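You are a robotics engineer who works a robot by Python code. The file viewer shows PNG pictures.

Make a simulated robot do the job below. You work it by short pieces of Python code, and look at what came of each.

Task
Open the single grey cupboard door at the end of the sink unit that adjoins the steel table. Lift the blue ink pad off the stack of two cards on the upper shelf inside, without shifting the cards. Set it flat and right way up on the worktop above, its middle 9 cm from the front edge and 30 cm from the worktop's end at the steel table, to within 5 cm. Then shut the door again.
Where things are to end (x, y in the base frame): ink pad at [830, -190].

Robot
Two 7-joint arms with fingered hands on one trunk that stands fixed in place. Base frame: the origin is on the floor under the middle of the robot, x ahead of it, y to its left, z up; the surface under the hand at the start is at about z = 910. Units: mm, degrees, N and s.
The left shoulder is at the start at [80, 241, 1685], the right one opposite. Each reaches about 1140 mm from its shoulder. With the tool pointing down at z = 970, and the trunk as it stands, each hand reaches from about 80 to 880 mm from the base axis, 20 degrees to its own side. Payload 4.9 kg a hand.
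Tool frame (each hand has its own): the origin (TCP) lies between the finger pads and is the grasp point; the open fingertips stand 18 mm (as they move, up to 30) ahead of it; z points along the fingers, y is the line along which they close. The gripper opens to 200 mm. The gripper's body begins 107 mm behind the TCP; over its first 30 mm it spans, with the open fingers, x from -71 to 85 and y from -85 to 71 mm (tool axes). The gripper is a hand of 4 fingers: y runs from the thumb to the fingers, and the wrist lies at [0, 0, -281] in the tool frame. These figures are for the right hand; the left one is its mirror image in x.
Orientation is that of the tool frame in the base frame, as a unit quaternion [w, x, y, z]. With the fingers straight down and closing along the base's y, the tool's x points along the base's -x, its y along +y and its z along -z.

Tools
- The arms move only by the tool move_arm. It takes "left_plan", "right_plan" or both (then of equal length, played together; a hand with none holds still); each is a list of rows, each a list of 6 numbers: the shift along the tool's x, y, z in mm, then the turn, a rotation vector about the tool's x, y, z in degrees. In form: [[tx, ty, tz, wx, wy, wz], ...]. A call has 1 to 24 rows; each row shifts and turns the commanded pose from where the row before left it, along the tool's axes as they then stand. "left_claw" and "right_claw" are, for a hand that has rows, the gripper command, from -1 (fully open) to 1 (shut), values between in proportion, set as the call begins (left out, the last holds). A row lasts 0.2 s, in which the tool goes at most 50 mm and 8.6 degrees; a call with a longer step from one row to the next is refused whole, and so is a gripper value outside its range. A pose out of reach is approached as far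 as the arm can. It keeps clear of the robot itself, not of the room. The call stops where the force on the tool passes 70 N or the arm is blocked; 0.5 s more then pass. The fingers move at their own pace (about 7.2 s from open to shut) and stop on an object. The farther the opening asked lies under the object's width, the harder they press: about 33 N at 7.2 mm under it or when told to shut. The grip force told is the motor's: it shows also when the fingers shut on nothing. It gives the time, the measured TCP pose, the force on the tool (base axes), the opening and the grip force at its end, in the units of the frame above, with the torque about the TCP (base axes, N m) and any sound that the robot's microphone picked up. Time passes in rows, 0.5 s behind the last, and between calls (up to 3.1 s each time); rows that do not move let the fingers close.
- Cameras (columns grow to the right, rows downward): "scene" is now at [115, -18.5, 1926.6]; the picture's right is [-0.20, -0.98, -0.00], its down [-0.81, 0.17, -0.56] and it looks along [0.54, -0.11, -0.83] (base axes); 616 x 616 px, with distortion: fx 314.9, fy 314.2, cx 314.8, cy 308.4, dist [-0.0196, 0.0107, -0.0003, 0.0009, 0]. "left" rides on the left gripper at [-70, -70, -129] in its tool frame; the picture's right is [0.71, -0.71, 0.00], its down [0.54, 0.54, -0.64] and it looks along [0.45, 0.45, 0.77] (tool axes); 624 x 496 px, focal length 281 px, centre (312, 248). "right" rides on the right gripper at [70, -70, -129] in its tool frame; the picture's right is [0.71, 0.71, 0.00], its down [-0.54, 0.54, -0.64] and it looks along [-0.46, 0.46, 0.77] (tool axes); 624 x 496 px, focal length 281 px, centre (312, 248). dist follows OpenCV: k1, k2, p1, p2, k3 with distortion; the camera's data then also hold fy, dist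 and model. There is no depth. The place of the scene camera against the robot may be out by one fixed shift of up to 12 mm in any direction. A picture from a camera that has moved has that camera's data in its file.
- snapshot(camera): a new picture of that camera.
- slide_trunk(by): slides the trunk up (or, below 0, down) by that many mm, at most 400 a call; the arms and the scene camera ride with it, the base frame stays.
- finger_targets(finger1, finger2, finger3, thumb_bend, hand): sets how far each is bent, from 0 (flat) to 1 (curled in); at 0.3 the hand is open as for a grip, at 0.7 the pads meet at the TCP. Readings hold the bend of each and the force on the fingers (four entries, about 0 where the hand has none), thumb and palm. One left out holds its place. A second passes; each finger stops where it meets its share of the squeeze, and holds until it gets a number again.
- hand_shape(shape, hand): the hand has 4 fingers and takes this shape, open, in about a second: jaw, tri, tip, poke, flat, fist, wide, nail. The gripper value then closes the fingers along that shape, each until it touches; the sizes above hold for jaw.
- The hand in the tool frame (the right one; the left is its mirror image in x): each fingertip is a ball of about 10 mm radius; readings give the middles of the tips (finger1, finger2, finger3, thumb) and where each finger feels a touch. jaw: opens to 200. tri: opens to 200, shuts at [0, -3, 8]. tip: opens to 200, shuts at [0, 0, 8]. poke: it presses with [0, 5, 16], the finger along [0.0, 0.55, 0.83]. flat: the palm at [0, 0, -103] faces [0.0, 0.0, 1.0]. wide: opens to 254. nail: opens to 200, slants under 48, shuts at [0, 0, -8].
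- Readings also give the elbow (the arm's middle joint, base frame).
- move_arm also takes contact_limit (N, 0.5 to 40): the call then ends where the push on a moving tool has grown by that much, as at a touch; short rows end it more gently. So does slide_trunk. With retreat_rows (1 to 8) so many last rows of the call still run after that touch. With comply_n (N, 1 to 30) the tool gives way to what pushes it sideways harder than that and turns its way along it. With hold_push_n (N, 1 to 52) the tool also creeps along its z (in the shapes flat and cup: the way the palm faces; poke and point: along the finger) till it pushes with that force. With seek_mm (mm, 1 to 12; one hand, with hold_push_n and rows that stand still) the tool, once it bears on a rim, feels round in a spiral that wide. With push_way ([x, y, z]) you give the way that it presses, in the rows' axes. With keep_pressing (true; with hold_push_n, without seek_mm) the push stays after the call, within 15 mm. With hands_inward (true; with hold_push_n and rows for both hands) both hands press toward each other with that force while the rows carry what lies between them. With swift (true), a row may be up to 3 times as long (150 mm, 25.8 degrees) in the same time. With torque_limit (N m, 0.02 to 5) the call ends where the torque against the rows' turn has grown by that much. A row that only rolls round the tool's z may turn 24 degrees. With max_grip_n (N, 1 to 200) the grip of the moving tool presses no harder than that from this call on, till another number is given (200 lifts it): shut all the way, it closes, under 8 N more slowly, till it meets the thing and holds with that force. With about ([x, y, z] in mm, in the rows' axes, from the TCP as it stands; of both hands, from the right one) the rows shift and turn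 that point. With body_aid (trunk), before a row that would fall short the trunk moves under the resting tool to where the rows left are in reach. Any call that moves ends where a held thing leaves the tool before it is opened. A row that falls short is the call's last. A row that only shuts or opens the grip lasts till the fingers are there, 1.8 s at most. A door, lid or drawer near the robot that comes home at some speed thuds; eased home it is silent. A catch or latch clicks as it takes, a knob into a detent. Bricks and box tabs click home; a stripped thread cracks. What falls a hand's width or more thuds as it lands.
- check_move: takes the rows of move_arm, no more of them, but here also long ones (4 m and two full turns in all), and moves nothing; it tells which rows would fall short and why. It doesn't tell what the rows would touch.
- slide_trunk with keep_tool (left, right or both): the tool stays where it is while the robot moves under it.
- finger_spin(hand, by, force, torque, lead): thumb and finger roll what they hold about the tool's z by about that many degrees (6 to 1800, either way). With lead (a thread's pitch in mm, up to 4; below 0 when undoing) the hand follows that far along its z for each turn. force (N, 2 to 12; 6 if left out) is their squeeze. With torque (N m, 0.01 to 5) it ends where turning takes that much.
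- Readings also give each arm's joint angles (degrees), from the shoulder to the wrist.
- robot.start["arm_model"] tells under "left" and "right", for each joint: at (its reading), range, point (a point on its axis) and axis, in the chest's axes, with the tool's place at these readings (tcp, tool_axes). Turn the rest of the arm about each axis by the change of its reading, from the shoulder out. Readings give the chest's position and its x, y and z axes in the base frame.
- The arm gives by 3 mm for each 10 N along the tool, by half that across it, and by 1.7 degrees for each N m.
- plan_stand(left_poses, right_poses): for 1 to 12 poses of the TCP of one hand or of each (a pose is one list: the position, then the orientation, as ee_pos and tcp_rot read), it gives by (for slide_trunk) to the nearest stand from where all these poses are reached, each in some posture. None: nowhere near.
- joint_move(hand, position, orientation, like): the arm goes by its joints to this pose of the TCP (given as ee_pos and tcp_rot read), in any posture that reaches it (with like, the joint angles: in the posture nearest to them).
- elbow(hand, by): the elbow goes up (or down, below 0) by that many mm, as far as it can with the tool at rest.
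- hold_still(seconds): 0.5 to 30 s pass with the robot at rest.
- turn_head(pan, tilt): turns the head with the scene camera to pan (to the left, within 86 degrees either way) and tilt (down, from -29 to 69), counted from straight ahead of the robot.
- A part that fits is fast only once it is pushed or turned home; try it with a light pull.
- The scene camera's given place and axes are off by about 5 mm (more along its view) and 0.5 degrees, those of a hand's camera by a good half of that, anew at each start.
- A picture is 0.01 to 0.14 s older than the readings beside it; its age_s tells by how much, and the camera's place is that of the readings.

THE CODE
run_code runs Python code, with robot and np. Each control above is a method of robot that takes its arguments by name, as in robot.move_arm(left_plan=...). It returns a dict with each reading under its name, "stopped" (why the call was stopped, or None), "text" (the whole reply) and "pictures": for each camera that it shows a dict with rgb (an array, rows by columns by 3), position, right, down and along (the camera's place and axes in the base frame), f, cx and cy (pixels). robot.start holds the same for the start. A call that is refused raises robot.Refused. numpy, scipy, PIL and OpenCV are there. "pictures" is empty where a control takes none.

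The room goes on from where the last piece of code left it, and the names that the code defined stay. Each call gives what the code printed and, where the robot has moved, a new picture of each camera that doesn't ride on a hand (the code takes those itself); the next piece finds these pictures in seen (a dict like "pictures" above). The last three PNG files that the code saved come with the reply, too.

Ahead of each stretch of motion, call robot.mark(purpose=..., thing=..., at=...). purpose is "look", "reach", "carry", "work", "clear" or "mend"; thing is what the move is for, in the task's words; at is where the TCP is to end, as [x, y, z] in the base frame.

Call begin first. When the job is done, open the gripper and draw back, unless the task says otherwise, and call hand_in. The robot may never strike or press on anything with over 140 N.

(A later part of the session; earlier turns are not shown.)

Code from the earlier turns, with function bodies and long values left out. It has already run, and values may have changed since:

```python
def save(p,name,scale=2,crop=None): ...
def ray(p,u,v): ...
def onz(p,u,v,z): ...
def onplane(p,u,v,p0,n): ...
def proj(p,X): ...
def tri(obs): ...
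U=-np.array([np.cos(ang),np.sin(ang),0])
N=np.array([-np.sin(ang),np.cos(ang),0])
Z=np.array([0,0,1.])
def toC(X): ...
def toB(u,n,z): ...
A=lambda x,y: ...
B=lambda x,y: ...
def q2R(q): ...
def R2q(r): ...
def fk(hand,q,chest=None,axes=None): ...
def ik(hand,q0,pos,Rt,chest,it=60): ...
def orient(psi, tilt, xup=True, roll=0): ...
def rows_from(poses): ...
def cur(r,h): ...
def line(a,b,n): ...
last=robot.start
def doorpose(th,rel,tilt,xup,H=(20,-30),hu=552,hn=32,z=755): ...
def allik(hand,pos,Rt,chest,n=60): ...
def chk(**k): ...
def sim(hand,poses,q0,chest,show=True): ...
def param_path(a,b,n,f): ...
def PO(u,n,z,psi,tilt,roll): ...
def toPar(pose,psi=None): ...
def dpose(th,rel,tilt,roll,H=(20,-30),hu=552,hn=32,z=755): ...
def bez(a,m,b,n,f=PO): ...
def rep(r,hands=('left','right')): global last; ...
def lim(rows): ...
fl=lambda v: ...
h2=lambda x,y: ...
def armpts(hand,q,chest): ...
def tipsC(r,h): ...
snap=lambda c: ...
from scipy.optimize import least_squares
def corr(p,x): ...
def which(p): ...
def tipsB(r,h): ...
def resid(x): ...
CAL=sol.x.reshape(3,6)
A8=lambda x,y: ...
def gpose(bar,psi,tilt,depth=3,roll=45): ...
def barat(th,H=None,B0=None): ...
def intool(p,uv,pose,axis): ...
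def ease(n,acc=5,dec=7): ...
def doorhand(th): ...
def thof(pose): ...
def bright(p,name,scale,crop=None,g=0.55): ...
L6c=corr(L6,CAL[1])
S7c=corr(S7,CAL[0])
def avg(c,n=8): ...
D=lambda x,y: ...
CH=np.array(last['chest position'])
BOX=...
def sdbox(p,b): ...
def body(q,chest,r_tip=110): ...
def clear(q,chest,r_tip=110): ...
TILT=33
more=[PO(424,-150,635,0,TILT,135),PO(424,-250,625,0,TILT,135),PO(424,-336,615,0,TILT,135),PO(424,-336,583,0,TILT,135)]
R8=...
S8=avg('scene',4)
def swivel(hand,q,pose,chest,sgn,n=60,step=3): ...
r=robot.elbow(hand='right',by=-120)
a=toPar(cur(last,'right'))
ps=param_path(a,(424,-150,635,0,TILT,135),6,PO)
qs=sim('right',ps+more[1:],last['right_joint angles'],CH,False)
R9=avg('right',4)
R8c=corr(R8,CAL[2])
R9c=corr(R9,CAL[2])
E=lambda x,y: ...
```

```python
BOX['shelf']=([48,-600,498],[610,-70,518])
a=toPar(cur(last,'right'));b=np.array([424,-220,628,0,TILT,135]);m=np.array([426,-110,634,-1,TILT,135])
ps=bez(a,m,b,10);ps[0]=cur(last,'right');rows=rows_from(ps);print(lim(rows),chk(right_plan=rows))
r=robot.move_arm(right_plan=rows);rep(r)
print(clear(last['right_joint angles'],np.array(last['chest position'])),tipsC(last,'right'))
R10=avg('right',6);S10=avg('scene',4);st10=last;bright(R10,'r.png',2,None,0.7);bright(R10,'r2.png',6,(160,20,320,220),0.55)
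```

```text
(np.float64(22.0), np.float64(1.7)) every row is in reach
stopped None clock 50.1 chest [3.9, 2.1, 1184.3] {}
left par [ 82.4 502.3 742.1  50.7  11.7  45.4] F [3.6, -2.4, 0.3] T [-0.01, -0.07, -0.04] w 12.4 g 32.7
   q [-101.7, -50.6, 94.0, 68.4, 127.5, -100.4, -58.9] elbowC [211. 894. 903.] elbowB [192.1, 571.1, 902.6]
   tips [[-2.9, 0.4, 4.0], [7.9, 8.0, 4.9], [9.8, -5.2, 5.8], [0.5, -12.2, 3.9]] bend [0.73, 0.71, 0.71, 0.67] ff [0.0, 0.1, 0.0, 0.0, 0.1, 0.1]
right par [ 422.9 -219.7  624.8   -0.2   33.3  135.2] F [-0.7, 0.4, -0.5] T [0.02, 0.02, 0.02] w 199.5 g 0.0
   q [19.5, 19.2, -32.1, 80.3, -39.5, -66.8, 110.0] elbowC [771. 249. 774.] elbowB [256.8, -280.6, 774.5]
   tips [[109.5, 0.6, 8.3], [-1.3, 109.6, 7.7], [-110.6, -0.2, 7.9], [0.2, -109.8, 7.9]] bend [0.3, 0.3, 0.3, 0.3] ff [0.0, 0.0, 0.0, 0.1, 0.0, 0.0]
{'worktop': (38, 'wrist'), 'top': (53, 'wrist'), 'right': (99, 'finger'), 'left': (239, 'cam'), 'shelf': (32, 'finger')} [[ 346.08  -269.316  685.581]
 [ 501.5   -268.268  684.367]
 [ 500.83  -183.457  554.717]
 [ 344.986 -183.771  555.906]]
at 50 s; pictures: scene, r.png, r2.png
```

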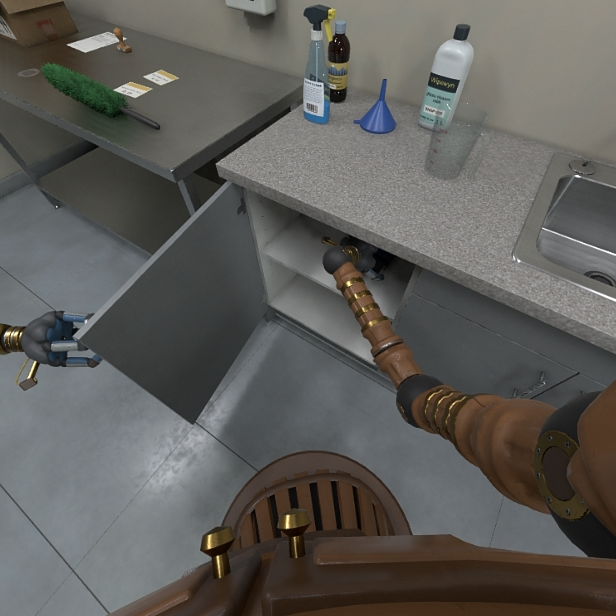

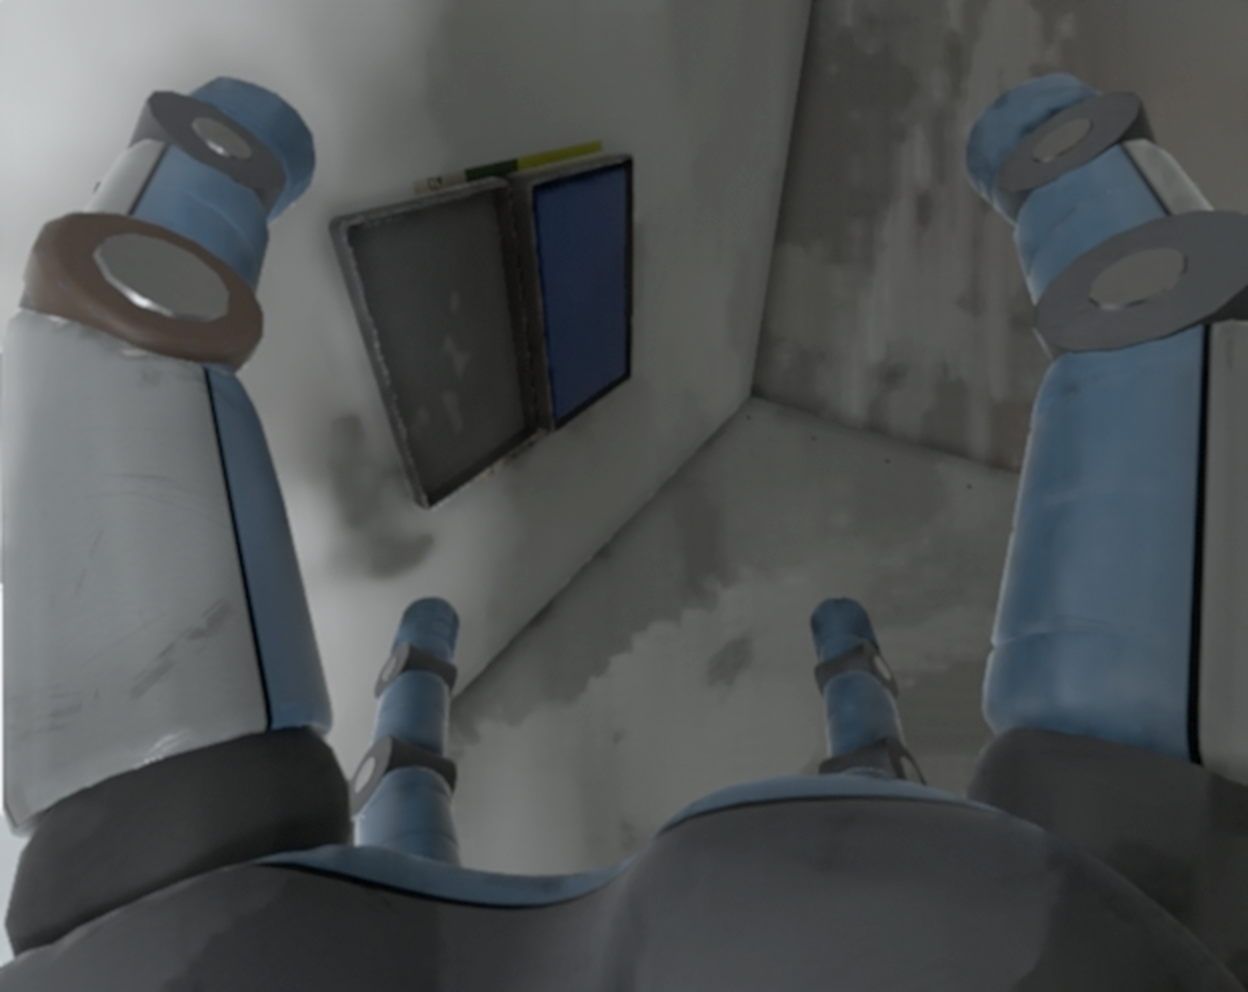

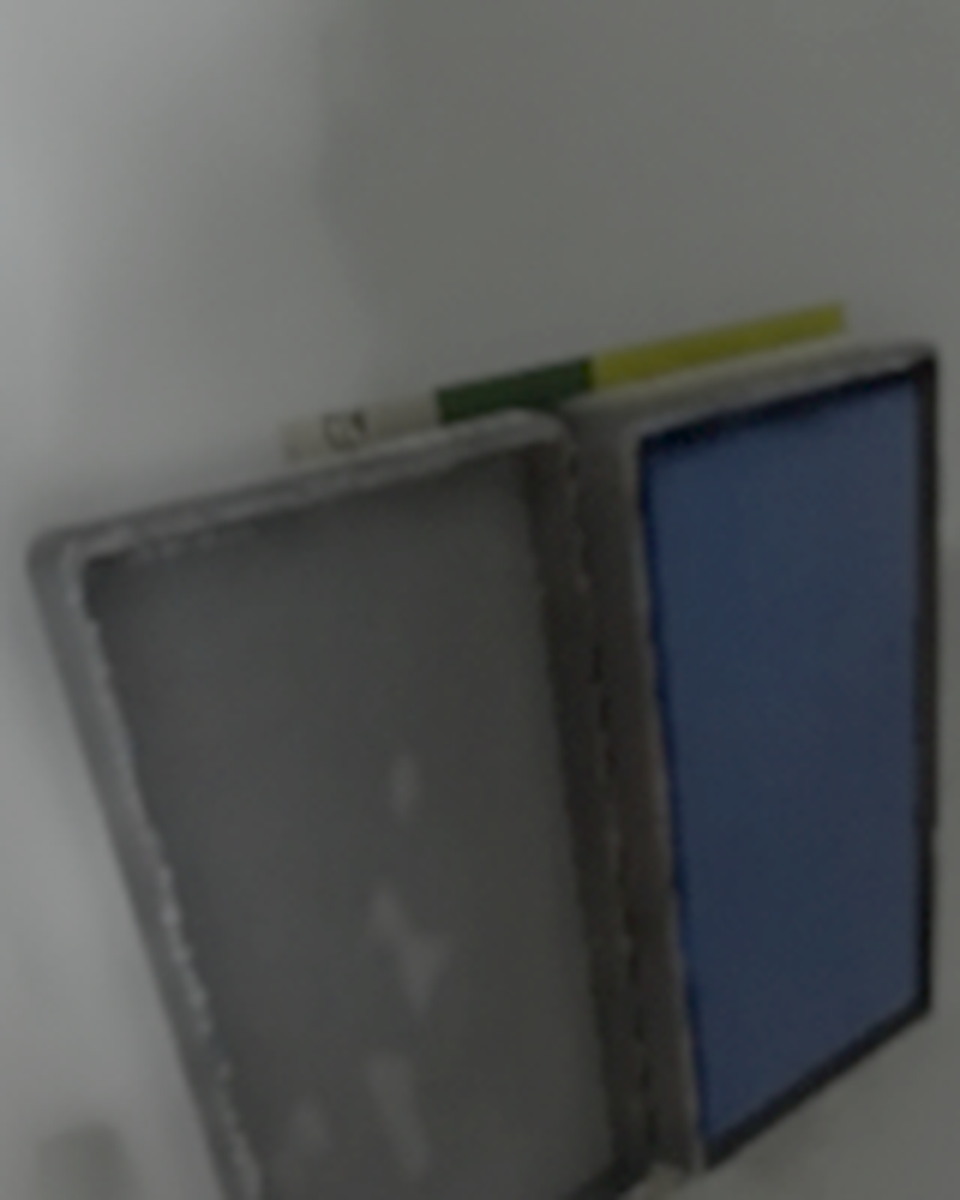

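```python
F6=lambda x,y:(160+x/6-.5,20+y/6-.5);G=lambda x,y:(310+x/10-.5,70+y/10-.5)
pf={'cardFL':[(R10,*F6(843,303)),(R9,*G(718,127))],
'gy':[(R10,*F6(590,358)),(R9,*G(565,105)),(R8,*E(608,158))],
'g':[(R10,*F6(437,390)),(R9,*G(483,93)),(R8,*E(548,140))],
'tBL':[(R10,*F6(938,352)),(R9,*G(813,176)),(R8,*E(794,240))],
'tBR':[(R10,*F6(932,1012)),(R9,*G(660,903)),(R8,*E(628,855))],
'tFR':[(R10,*F6(700,1178)),(R9,*G(485,965)),(R8,*E(490,880))],
'blueBL':[(R10,*F6(917,385)),(R9,*G(793,200)),(R8,*E(777,260))],
'blueFR':[(R10,*F6(706,1143)),(R9,*G(497,942)),(R8,*E(503,860))],
'spot':[(R10,*F6(403,785)),(R9,*G(386,445)),(S8,340+403/16-.5,230+485/16-.5)],
'shelfback':[(R10,*h2(752,395)),(R9,*h2(795,392)),(R8,*h2(802,420))]}
for k,o in pf.items():
    X,e=tri([(corr(p,CAL[which(p)]),u,v) for p,u,v in o]);X2,e2=tri(o);print(k,toC(X).round(1),np.round(e,1),'raw',toC(X2).round(1),np.round(e2,1))
R10c=corr(R10,CAL[2])
for z in [530,533]: print([toC(onz(R10c,*F6(*xy),z)).round(1) for xy in [(632,430),(938,352),(932,1012),(700,1178)]])
for z in [515,518]: print([toC(onz(R10c,*F6(*xy),z)).round(1) for xy in [(565,403),(890,342),(25,540),(843,303),(283,425)]])
print(proj(R10c,tipsB(st10,'right'))*2+1)
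```

```text
cardFL [ 365.5 -359.3  515.8] [0.1 0.1] raw [ 365.3 -357.5  521.4] [0.3 0.3]
gy [ 364.2 -296.7  520. ] [0.3 1.6 1.4] raw [ 364.  -295.5  525.4] [0.5 1.8 1.5]
g [ 364.1 -269.8  520.3] [0.3 1.4 1.2] raw [ 363.9 -269.2  525.5] [0.3 1.5 1.3]
tBL [ 369.8 -355.4  535.1] [0.6 1.4 1.1] raw [ 369.3 -352.8  541. ] [0.8 1.5 1.3]
tBR [ 476.7 -351.5  536.5] [0.5 1.4 1.1] raw [ 475.5 -350.5  542.2] [0.4 1.5 1.2]
tFR [ 475.3 -282.6  536.4] [0.7 1.1 0.8] raw [ 474.5 -282.5  541.7] [0.7 1.2 0.9]
blueBL [ 373.3 -350.1  534.7] [0.7 1.3 1. ] raw [ 372.8 -347.7  540.6] [0.8 1.5 1.2]
blueFR [ 472.2 -286.8  535.6] [0.5 1.2 1.1] raw [ 471.3 -286.6  541. ] [0.5 1.4 1.2]
spot [ 405.6 -252.9  520.5] [0.3 0.6 0.8] raw [ 400.8 -247.2  533.7] [1.1 5.6 6.5]
shelfback [ 609.8 -596.6  523.9] [0.9 1.3 2. ] raw [ 607.1 -593.9  531. ] [1.2 1.3 2.2]
[array([ 370.7, -292.6,  530. ]), array([ 371.7, -364.3,  530. ]), array([ 483.5, -362.4,  530. ]), array([ 482.4, -290.5,  530. ])]
[array([ 369.9, -289.3,  533. ]), array([ 370.8, -359.6,  533. ]), array([ 480.6, -357.8,  533. ]), array([ 479.5, -287.2,  533. ])]
[array([ 369.7, -296.8,  515. ]), array([ 372.6, -373.2,  515. ]), array([ 369.8, -216.5,  515. ]), array([ 365.8, -360.4,  515. ]), array([ 365. , -251.2,  515. ])]
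[array([ 369. , -293.6,  518. ]), array([ 371.8, -368.8,  518. ]), array([ 369.1, -214.7,  518. ]), array([ 365.1, -356.2,  518. ]), array([ 364.3, -248.8,  518. ])]
[[1014.919  152.935]
 [ 834.355  621.436]
 [ 432.372  621.039]
 [ 267.376  153.043]]
at 50 s; pictures: none, as the robot has not moved
```

```python
a=toPar(cur(last,'right'));b=np.array([423.3,-331,609,1,TILT,135]);m=np.array([423.3,-315,622,1,TILT,135])
ps=bez(a,m,b,8);ps[0]=cur(last,'right');rows=rows_from(ps);print(lim(rows),chk(right_plan=rows))
r=robot.move_arm(right_plan=rows);rep(r,['right'])
print(clear(last['right_joint angles'],np.array(last['chest position'])),tipsC(last,'right'))
R11=avg('right',6);st11=last;bright(R11,'r.png',2,None,0.6);bright(R11,'r2.png',4,(60,20,300,360),0.5)
```

```text
(np.float64(22.6), np.float64(0.3)) every row is in reach
stopped None clock 52.0 chest [4.3, 1.9, 1184.6] {}
right par [ 424.3 -331.1  611.3    1.1   33.   134.6] F [0.6, -0.2, 0.6] T [-0.03, -0.01, -0.01] w 199.5 g 0.0
   q [19.9, 31.6, -30.9, 59.9, -36.1, -57.6, 113.9] elbowC [735. 173. 825.] elbowB [336.6, -308.8, 824.7]
   tips [[109.5, 0.6, 8.3], [-1.3, 109.6, 7.7], [-110.6, -0.2, 7.9], [0.2, -109.8, 7.9]] bend [0.3, 0.3, 0.3, 0.3] ff [0.0, 0.0, 0.1, 0.0, 0.0, 0.1]
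{'worktop': (43, 'fore2'), 'top': (29, 'fore2'), 'right': (28, 'fore2'), 'left': (238, 'cam'), 'shelf': (20, 'finger')} [[ 347.71  -381.642  671.627]
 [ 503.097 -378.079  671.793]
 [ 502.22  -293.883  541.743]
 [ 346.398 -296.719  541.545]]
at 52 s; pictures: scene, r.png, r2.png
```

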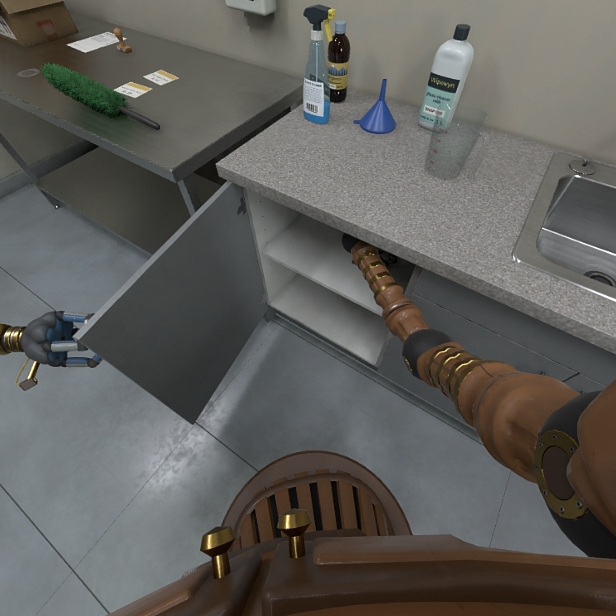

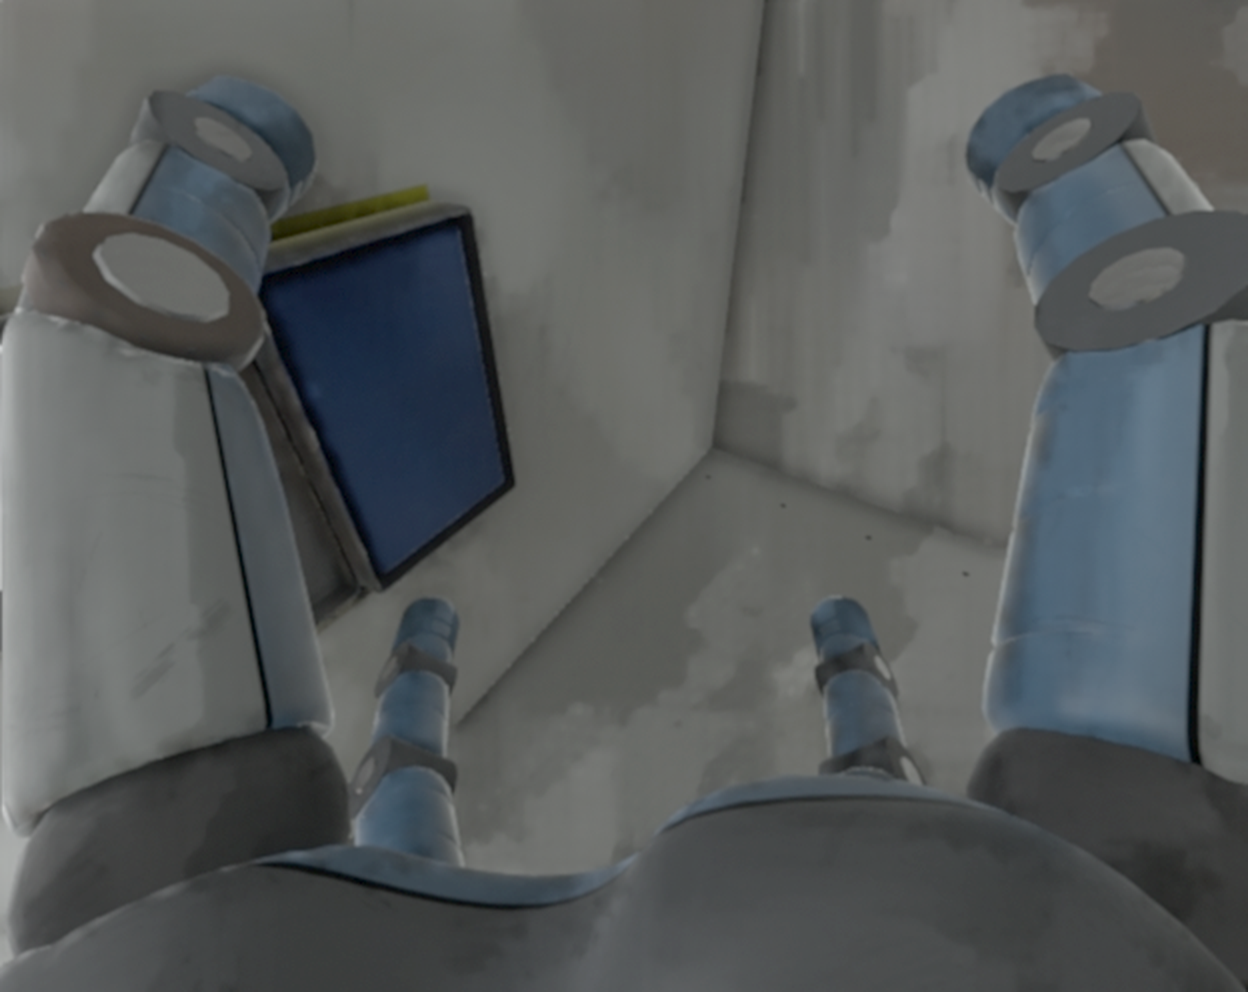

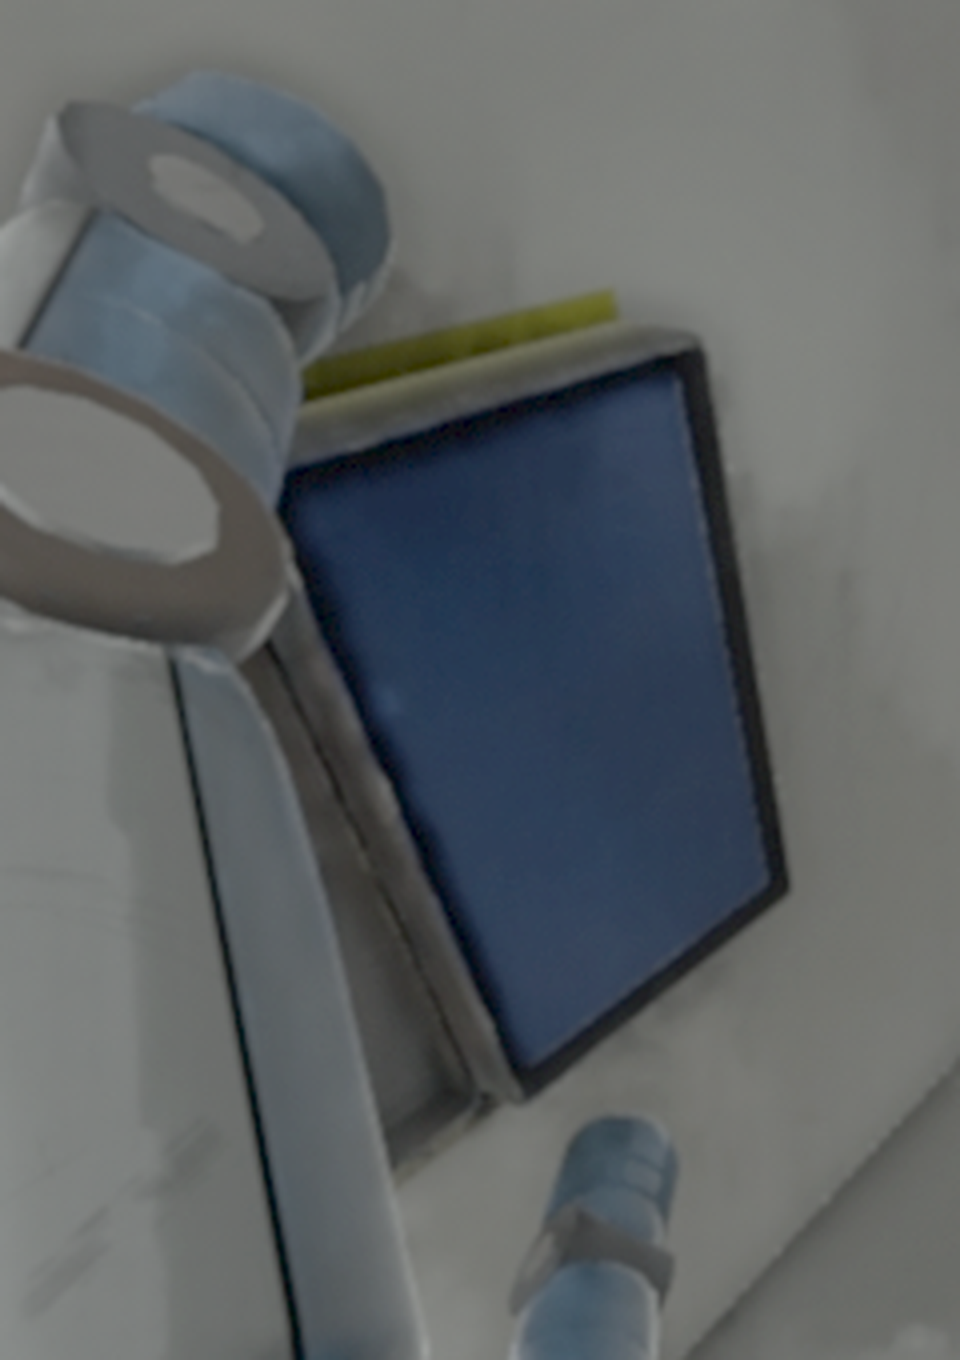

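```python
H4=lambda x,y:(60+x/4-.5,20+y/4-.5)
for k,xy in {'cardFL':(612,289),'tBL':(706,345),'tBR':(792,890),'tFR':(524,1104),'blueBL':(678,368),'blueFR':(528,1068)}.items(): pf[k].append((R11,*H4(*xy)))
pf['shelfback'].append((R11,*h2(714,447)))
tr11=tipsB(st11,'right')
known2=[(R11,tr11[1],h2(839,625)),(R11,tr11[2],h2(431,625)),(R11,tr11[3],h2(252,150)),(R11,tr11[0],h2(1030,147))]
def resid2(x):
    out=[]
    for k,o in pf.items():
        oo=[(corr(p,x if which(p)==2 else CAL[which(p)]),u,v) for p,u,v in o];P_,_=tri(oo)
        for p,u,v in oo: out+=list((proj(p,P_)[0]-[u,v])/1.0)
    for p,P_,uv in known2: out+=list((proj(corr(p,x),P_)[0]-uv)/4)
    return np.r_[out,(x-CAL[2])/[2,2,3,.3,.3,.3]]
s2=least_squares(resid2,CAL[2],loss='soft_l1');print(s2.x,CAL[2])
for k,o in pf.items():
    X,e=tri([(corr(p,s2.x if which(p)==2 else CAL[which(p)]),u,v) for p,u,v in o])
    oc=[(corr(p,CAL[2]),u,v) for p,u,v in o if p is R10 or p is R11]
    print(k,toC(X).round(1),np.round(e,1),toC(tri(oc)[0]).round(1) if len(oc)>1 else '')
print(proj(corr(R11,s2.x),tr11)*2+1)
```

```text
[-2.873  0.352  3.046  0.08  -0.473  0.137] [-2.733 -0.839  0.493  0.008 -0.285  0.11 ]
cardFL [ 367.  -357.7  514.8] [0.9 0.5 1.1] [ 363.9 -353.9  519.4]
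gy [ 366.3 -298.   517.9] [0.4 1.6 1.3] 
g [ 366.2 -271.   518.3] [0.2 1.3 1.1] 
tBL [ 372.  -358.1  532.4] [0.7 1.3 1.3 0.3] [ 370.  -357.   534.6]
tBR [ 479.5 -354.6  533.3] [1.  1.4 1.3 0.5] [ 479.3 -356.2  533.6]
tFR [ 477.8 -284.1  534.2] [0.9 1.1 1.  0.5] [ 476.6 -284.1  535.5]
blueBL [ 375.2 -352.6  531.9] [1.2 1.2 1.  0.9] [ 372.8 -351.   534.4]
blueFR [ 474.4 -288.3  533. ] [0.3 1.2 1.2 0.9] [ 472.4 -288.2  533.7]
spot [ 406.7 -251.9  520.6] [0.5 0.6 0.5] 
shelfback [ 612.5 -599.   520.3] [0.4 1.4 1.7 0.3] [ 612.2 -601.5  521.4]
[[1025.883  149.035]
 [ 839.768  625.333]
 [ 433.384  624.818]
 [ 265.516  151.199]]
at 52 s; pictures: none, as the robot has not moved
```

```python
def shift_rows(h,steps):
    r_=cur(last,h)[1];return [fl(np.r_[r_.inv().apply(U*s[0]+N*s[1]+Z*s[2]),0,0,0]) for s in steps]
def extra(r,h): print([l for l in r['text'].split('\n') if (l.startswith(h+'_') and ('touch' in l or 'mean' in l)) or not (l.startswith('left') or l.startswith('right') or l.startswith('chest') or l.startswith('trunk') or l.startswith('head'))])
r=robot.move_arm(right_plan=shift_rows('right',[(0,0,-d) for d in [4,3,2]+[1]*12]),contact_limit=2.5);rep(r,['right']);extra(r,'right')
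print(tipsC(last,'right'))
R12=avg('right',6);st12=last;bright(R12,'r2.png',4,(60,20,300,360),0.5)
```

```text
stopped stopped in row 6 (right hand): the force on the tool changed by as much as was asked; the commanded pose now lies on the row's line, as far along as the tool got clock 53.8 chest [4.0, 2.0, 1184.6] {}
right par [ 422.8 -331.1  602.3    0.8   33.   134.9] F [0.7, -0.1, 1.4] T [0.06, -0.04, 0.02] w 200.2 g 0.1
   q [19.5, 31.8, -30.8, 58.1, -36.5, -56.4, 115.2] elbowC [735. 170. 822.] elbowB [337.8, -311.0, 822.4]
   tips [[109.5, 0.6, 8.3], [-1.3, 109.6, 7.7], [-108.0, -0.3, 9.3], [0.3, -109.9, 7.7]] bend [0.3, 0.3, 0.3, 0.3] ff [0.1, 0.0, 0.0, 0.0, 1.1, 0.0]
['clock: 53.8', 'right_touch: [-, -, -, [-5.6, -116.9, 16.6]]', "stopped in row 6 (right hand): the force on the tool changed by as much as was asked; the commanded pose now lies on the row's line, as far along as the tool got"]
[[ 346.389 -381.37   663.009]
 [ 501.785 -378.226  662.403]
 [ 498.606 -296.194  533.073]
 [ 344.516 -296.282  533.04 ]]
at 54 s; pictures: scene, r2.png
```

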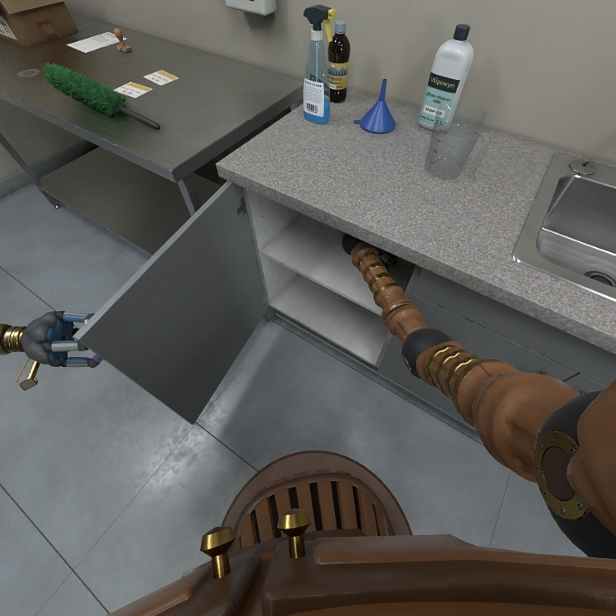

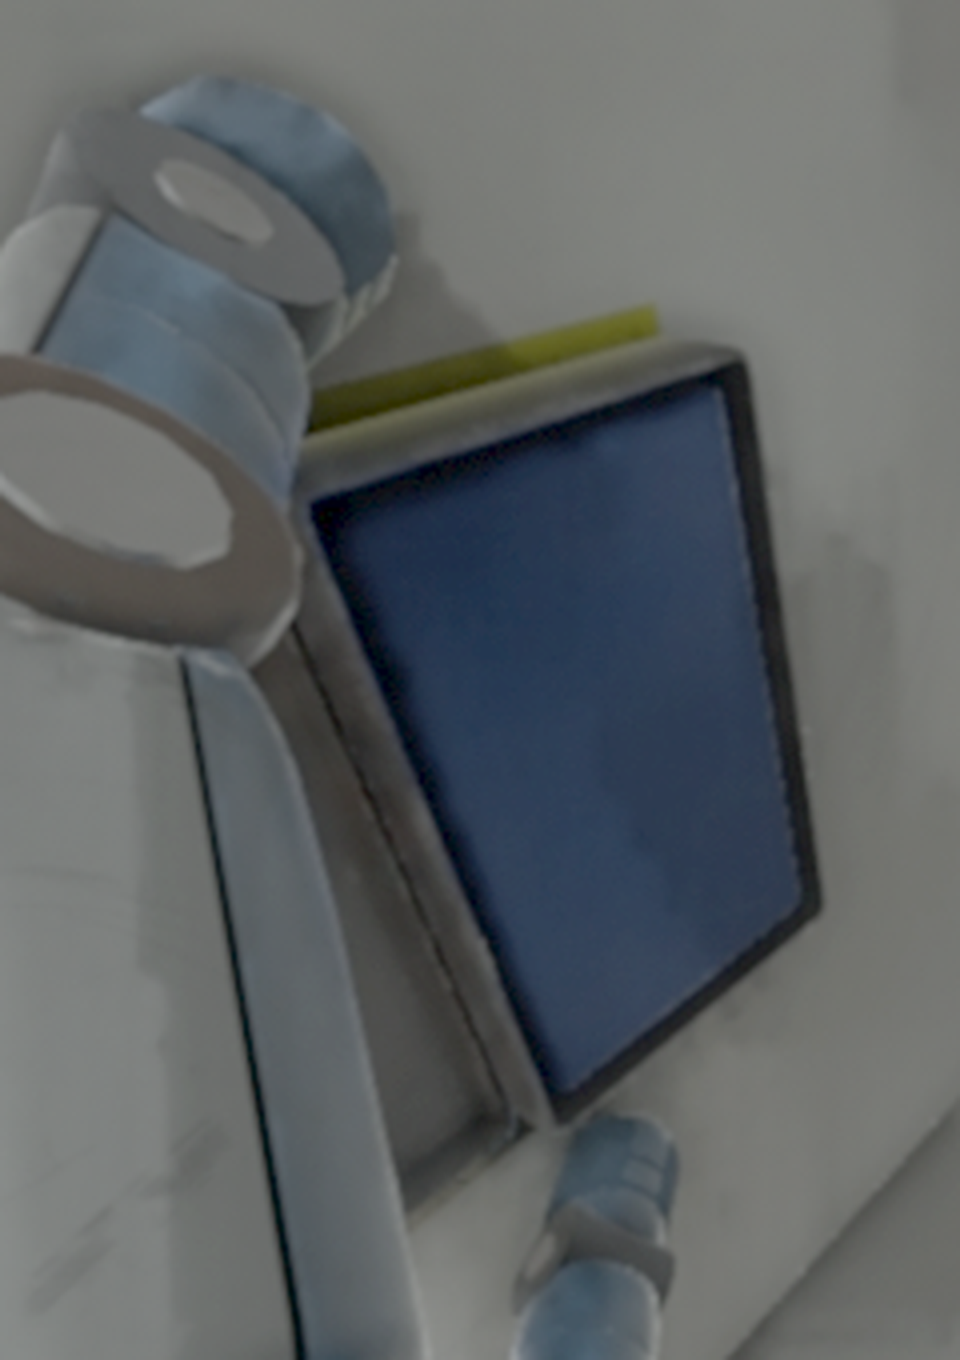

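```python
CR=s2.x
PM={k:tri([(corr(p,CR if which(p)==2 else CAL[which(p)]),u,v) for p,u,v in o])[0] for k,o in pf.items()}
def relshift(p,obs):
    pc=corr(p,CR)
    f=lambda t:np.concatenate([proj(pc,PM[k]+U*t[0]+N*t[1]+Z*t[2])[0]-np.array(H4(*xy)) for k,xy in obs.items()])
    s=least_squares(f,np.zeros(3));return s.x.round(1),s.fun.round(1)
print(relshift(R12,{'cardFL':(655,303),'tBL':(749,360),'tBR':(824,908),'tFR':(559,1127),'blueBL':(719,385),'blueFR':(563,1093)}))
claw=lambda w:1-w/100
r=robot.move_arm(right_plan=shift_rows('right',[(0,0,0)]+[(0.1,0,-1.03)]*7),right_claw=claw(169),max_grip_n=14);rep(r,['right']);extra(r,'right')
print(tipsC(last,'right'))
R13=avg('right',6);st13=last;bright(R13,'r2.png',4,(60,20,300,360),0.5)
```

```text
(array([ 1. , -0.3,  0.1]), array([ 0.4,  0.7, -0.7, -1.1, -0.4, -0.1, -0.8, -0.2,  0.8,  0.4,  0.6,  0.4]))
stopped None clock 56.5 chest [4.2, 2.0, 1184.6] {}
right par [ 424.7 -330.5  593.9    0.9   33.1  134.6] F [0.5, 1.2, 0.0] T [0.02, 0.0, -0.02] w 168.5 g 0.0
   q [19.2, 31.9, -30.8, 56.8, -37.2, -55.6, 116.3] elbowC [733. 171. 824.] elbowB [338.4, -308.8, 824.1]
   tips [[93.5, -0.2, 8.7], [0.5, 94.5, 8.3], [-93.7, 0.3, 8.8], [0.4, -94.2, 7.6]] bend [0.36, 0.36, 0.36, 0.36] ff [0.0, 0.0, 0.0, 0.0, 0.0, 0.0]
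['clock: 56.5']
[[ 358.681 -374.609  644.073]
 [ 491.389 -373.231  646.035]
 [ 491.086 -300.963  534.121]
 [ 357.721 -301.51   533.798]]
at 57 s; pictures: scene, r2.png
```

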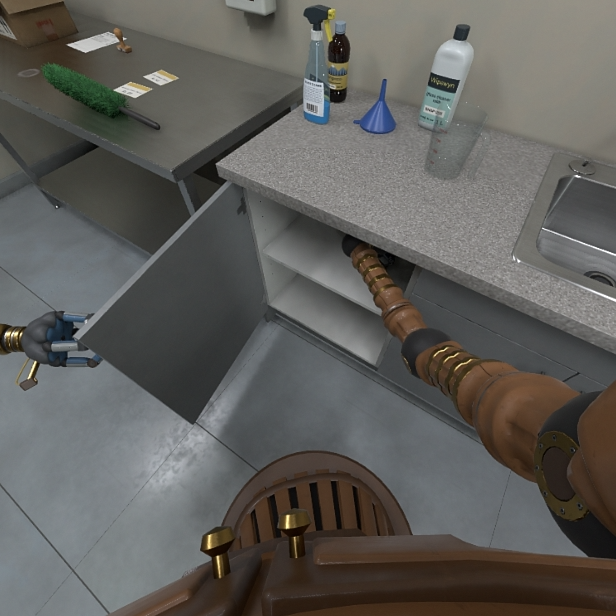

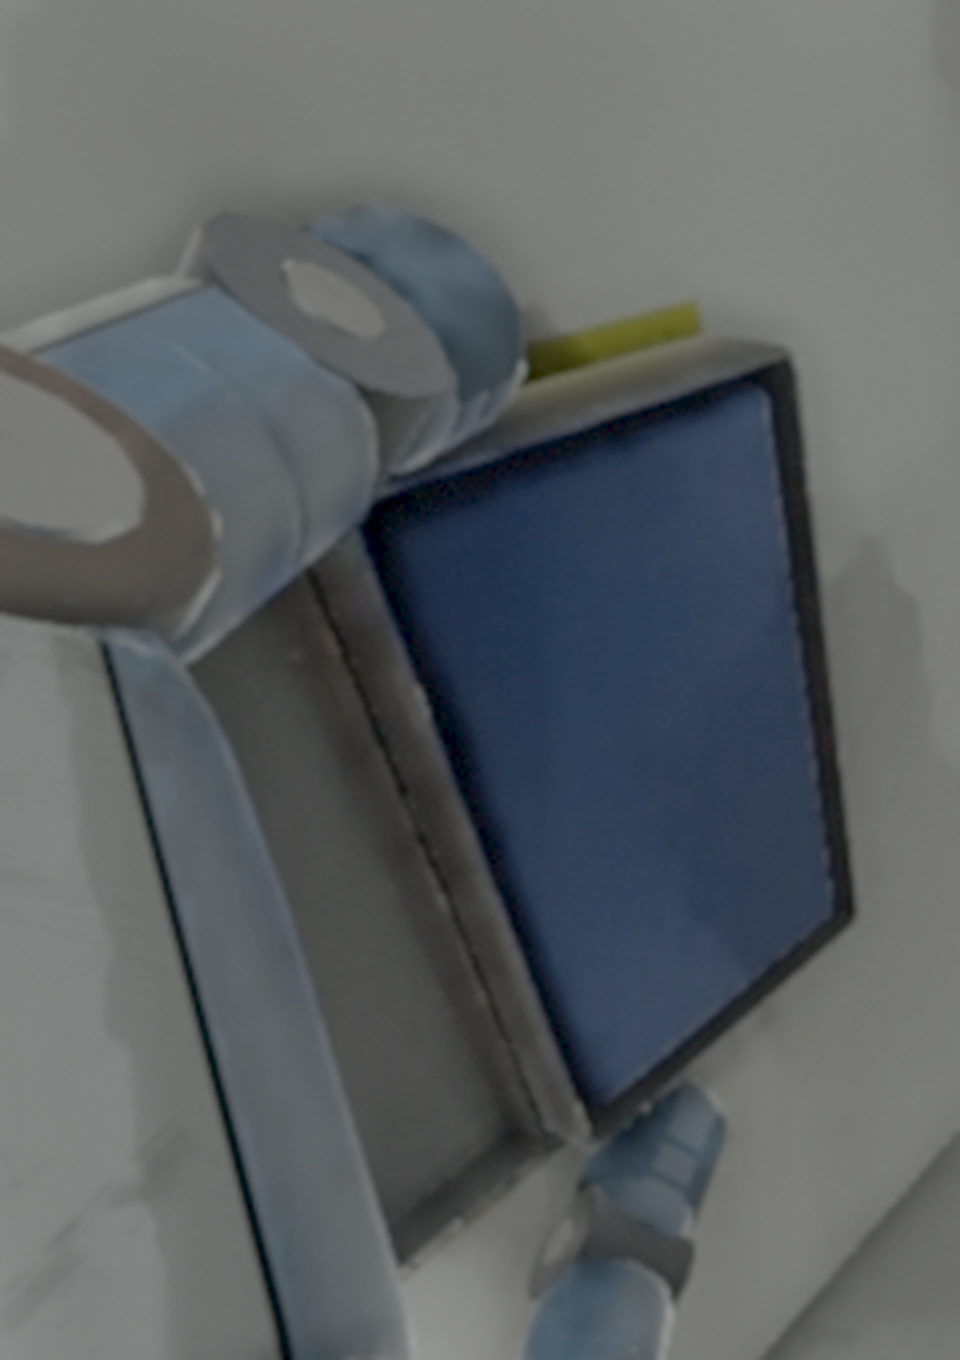

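```python
print(relshift(R13,{'cardFL':(698,301),'tBL':(793,359),'tBR':(856,918),'tFR':(592,1144),'blueBL':(764,385),'blueFR':(597,1110)}))
r=robot.move_arm(right_plan=shift_rows('right',[(0,0,0),(0,0,-0.9),(0,0,-0.9),(0,0,0),(0,0,0)]),right_claw=claw(160));rep(r,['right']);extra(r,'right')
print(tipsC(last,'right'))
R14=avg('right',6);st14=last;bright(R14,'r2.png',4,(60,20,300,360),0.5)
```

```text
(array([ 0.9,  0.4, -0.8]), array([ 0.1,  0.6, -0.4, -1. , -0.4, -0.1, -0.7, -0.1,  0.8,  0.4,  0.6,  0.2]))
stopped None clock 58.8 chest [4.2, 1.9, 1184.6] {}
right par [ 425.1 -331.7  591.6    0.9   33.1  134.6] F [-0.6, -0.3, 0.5] T [0.01, -0.02, 0.0] w 151.3 g 0.8
   q [19.2, 31.9, -30.8, 56.5, -37.3, -55.4, 116.5] elbowC [733. 171. 824.] elbowB [338.4, -308.8, 824.1]
   tips [[84.1, 0.2, 8.2], [0.0, 84.3, 8.0], [-87.8, 2.3, 8.0], [0.7, -88.8, 7.9]] bend [0.4, 0.4, 0.39, 0.4] ff [0.0, 0.0, 2.9, 0.1, 2.9, 0.0]
['clock: 58.8', 'right_mean force: [0.04, 0.03, 0.27]', 'right_touch: [-, -, [-83.0, -3.7, 8.4], [-6.0, -82.6, 6.2]]']
[[ 366.019 -371.9    636.751]
 [ 484.94  -370.21   637.52 ]
 [ 488.761 -304.647  536.924]
 [ 361.771 -305.185  534.732]]
at 59 s; pictures: scene, r2.png
```

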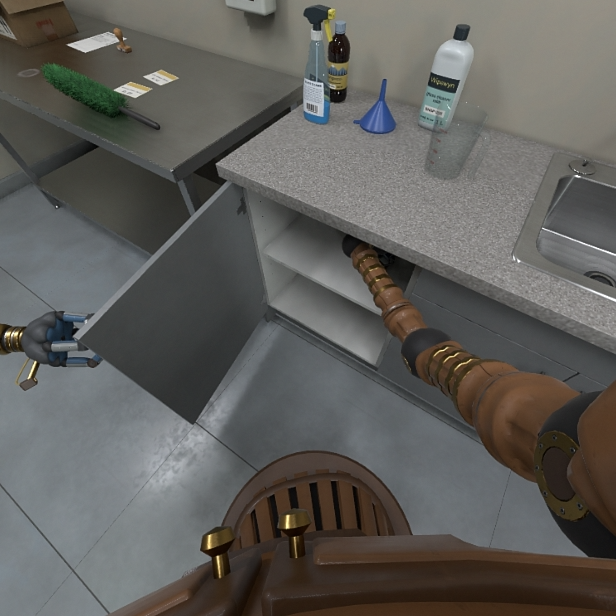

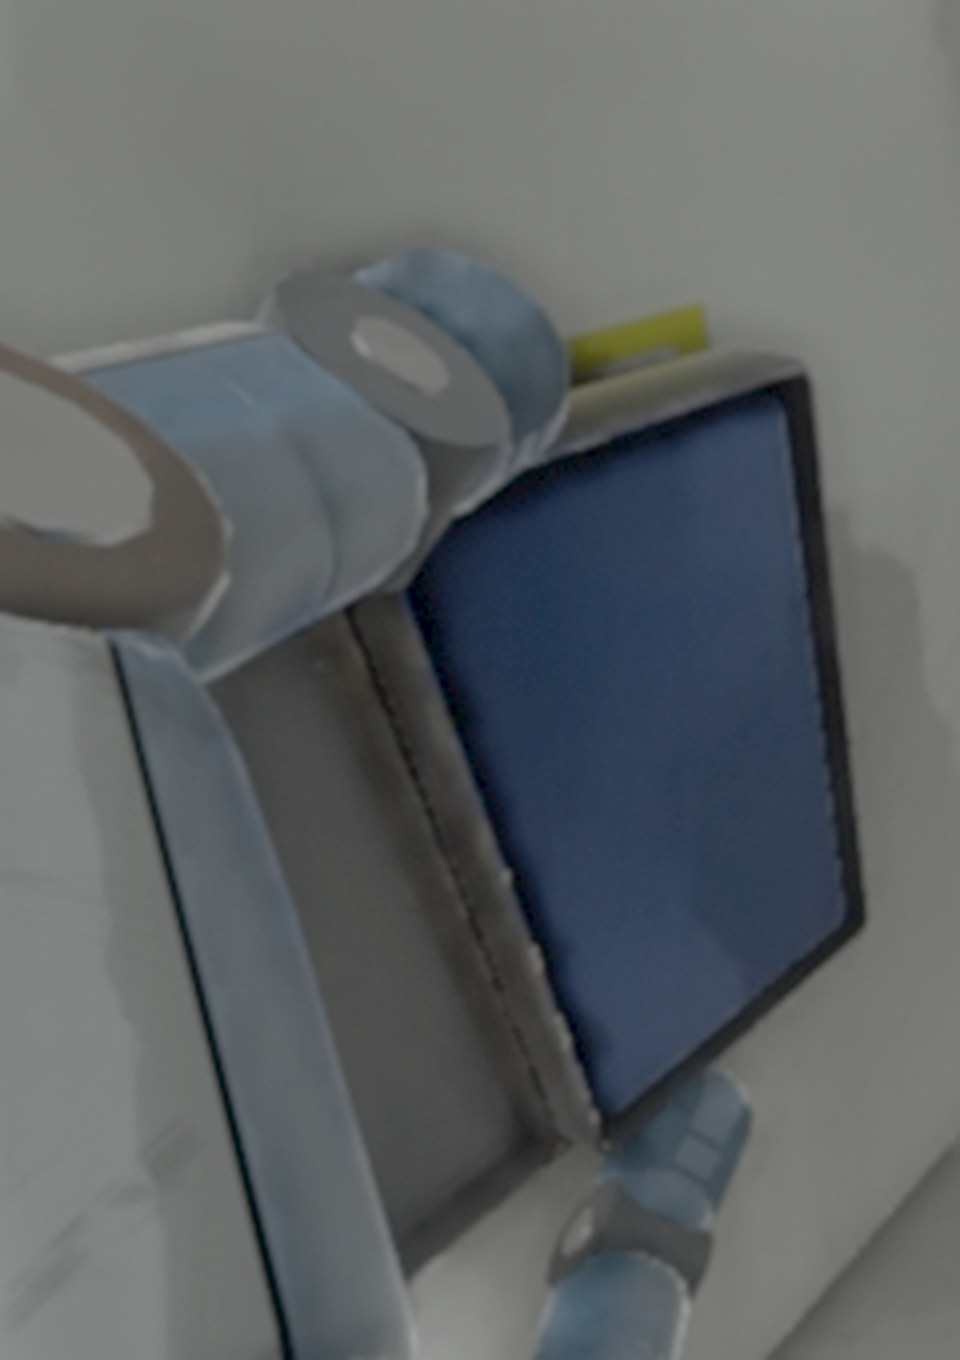

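```python
print(relshift(R14,{'tBL':(808,375),'tBR':(866,930),'tFR':(602,1150),'blueBL':(780,400),'blueFR':(607,1116)}))
r=robot.move_arm(right_plan=[[0]*6]*3,right_claw=claw(146));rep(r,['right']);extra(r,'right')
print(tipsC(last,'right'))
R15=avg('right',6);st15=last;bright(R15,'r2.png',4,(60,20,300,360),0.5)
```

```text
(array([ 2.3, -1.5, -0.6]), array([-0.9, -0.9, -0.7, -1.1,  0.1,  0.3,  0.1,  0.7,  1.3,  0.7]))
stopped None clock 60.1 chest [4.2, 1.9, 1184.6] {}
right par [ 425.1 -331.9  591.6    0.9   33.1  134.6] F [0.6, 0.4, 0.0] T [-0.02, 0.0, -0.03] w 145.5 g 1.3
   q [19.2, 31.9, -30.8, 56.5, -37.3, -55.4, 116.5] elbowC [733. 171. 824.] elbowB [338.4, -308.8, 824.1]
   tips [[80.4, -0.6, 9.6], [0.1, 81.2, 7.8], [-87.0, 1.9, 7.7], [0.2, -87.7, 8.1]] bend [0.42, 0.42, 0.39, 0.4] ff [0.0, 0.0, 4.4, 0.0, 4.4, 0.0]
['clock: 60.1', 'right_mean force: [-0.21, -0.04, 0.0]', 'right_touch: [-, -, [-82.1, -2.5, 8.7], [-5.4, -83.5, 6.4]]']
[[ 368.082 -371.452  633.332]
 [ 482.67  -369.055  635.839]
 [ 487.91  -304.702  537.32 ]
 [ 362.907 -305.711  534.985]]
at 60 s; pictures: scene, r2.png
```

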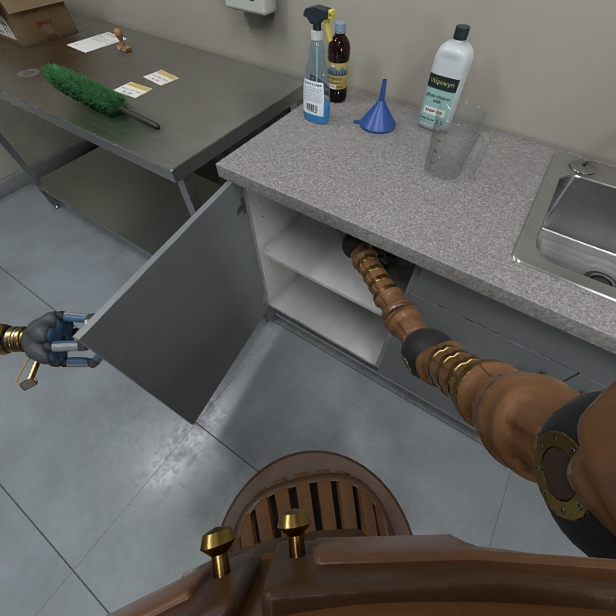

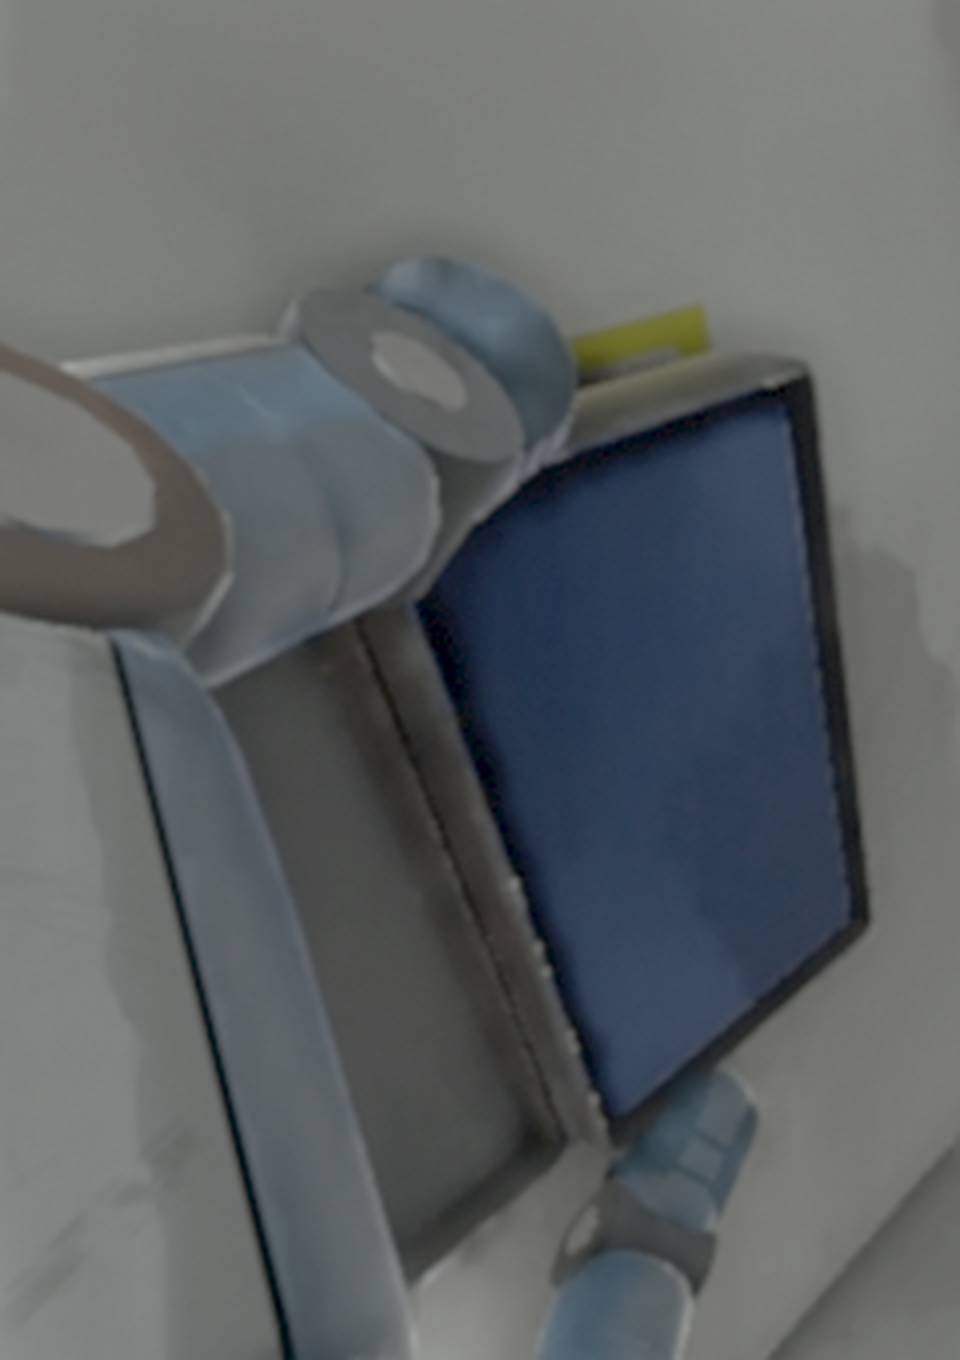

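```python
robot.mark(purpose='carry',thing='blue ink pad',at=fl(cur(last,'right')[0]+Z*20))
r=robot.move_arm(right_plan=shift_rows('right',[(0,0,0)]*4+[(0,0,d) for d in [1.5,2.5,4,4,4,3]]+[(0,0,0)]*3),right_claw=claw(130));rep(r,['right']);extra(r,'right')
print(tipsC(last,'right'))
R16=avg('right',6);st16=last;bright(R16,'r2.png',4,(60,20,300,360),0.5)
S16=avg('scene',4);bright(S16,'s.png',12,(330,220,420,300),0.55)
```

```text
stopped None clock 63.4 chest [4.2, 1.9, 1184.6] {}
right par [ 424.7 -330.6  609.2    1.2   33.1  134.6] F [-0.5, 0.0, -0.2] T [0.0, -0.01, -0.03] w 137.9 g 13.7
   q [19.4, 31.7, -30.3, 59.5, -36.5, -57.7, 114.3] elbowC [734. 174. 820.] elbowB [335.7, -307.5, 819.9]
   tips [[74.2, -0.1, 8.3], [-0.6, 73.7, 9.7], [-85.0, 4.7, 8.3], [-0.2, -84.9, 7.4]] bend [0.45, 0.45, 0.4, 0.41] ff [0.0, 0.0, 9.1, 0.1, 9.2, 0.1]
['clock: 63.4', 'right_mean force: [-0.03, -0.31, -0.63]', 'right_touch: [-, -, [-80.4, 0.8, 8.9], [-5.1, -79.7, 5.9]]']
[[ 372.515 -367.086  648.26 ]
 [ 477.595 -366.017  647.548]
 [ 487.969 -305.471  557.476]
 [ 364.64  -305.043  554.367]]
at 63 s; pictures: scene, r2.png, s.png
```

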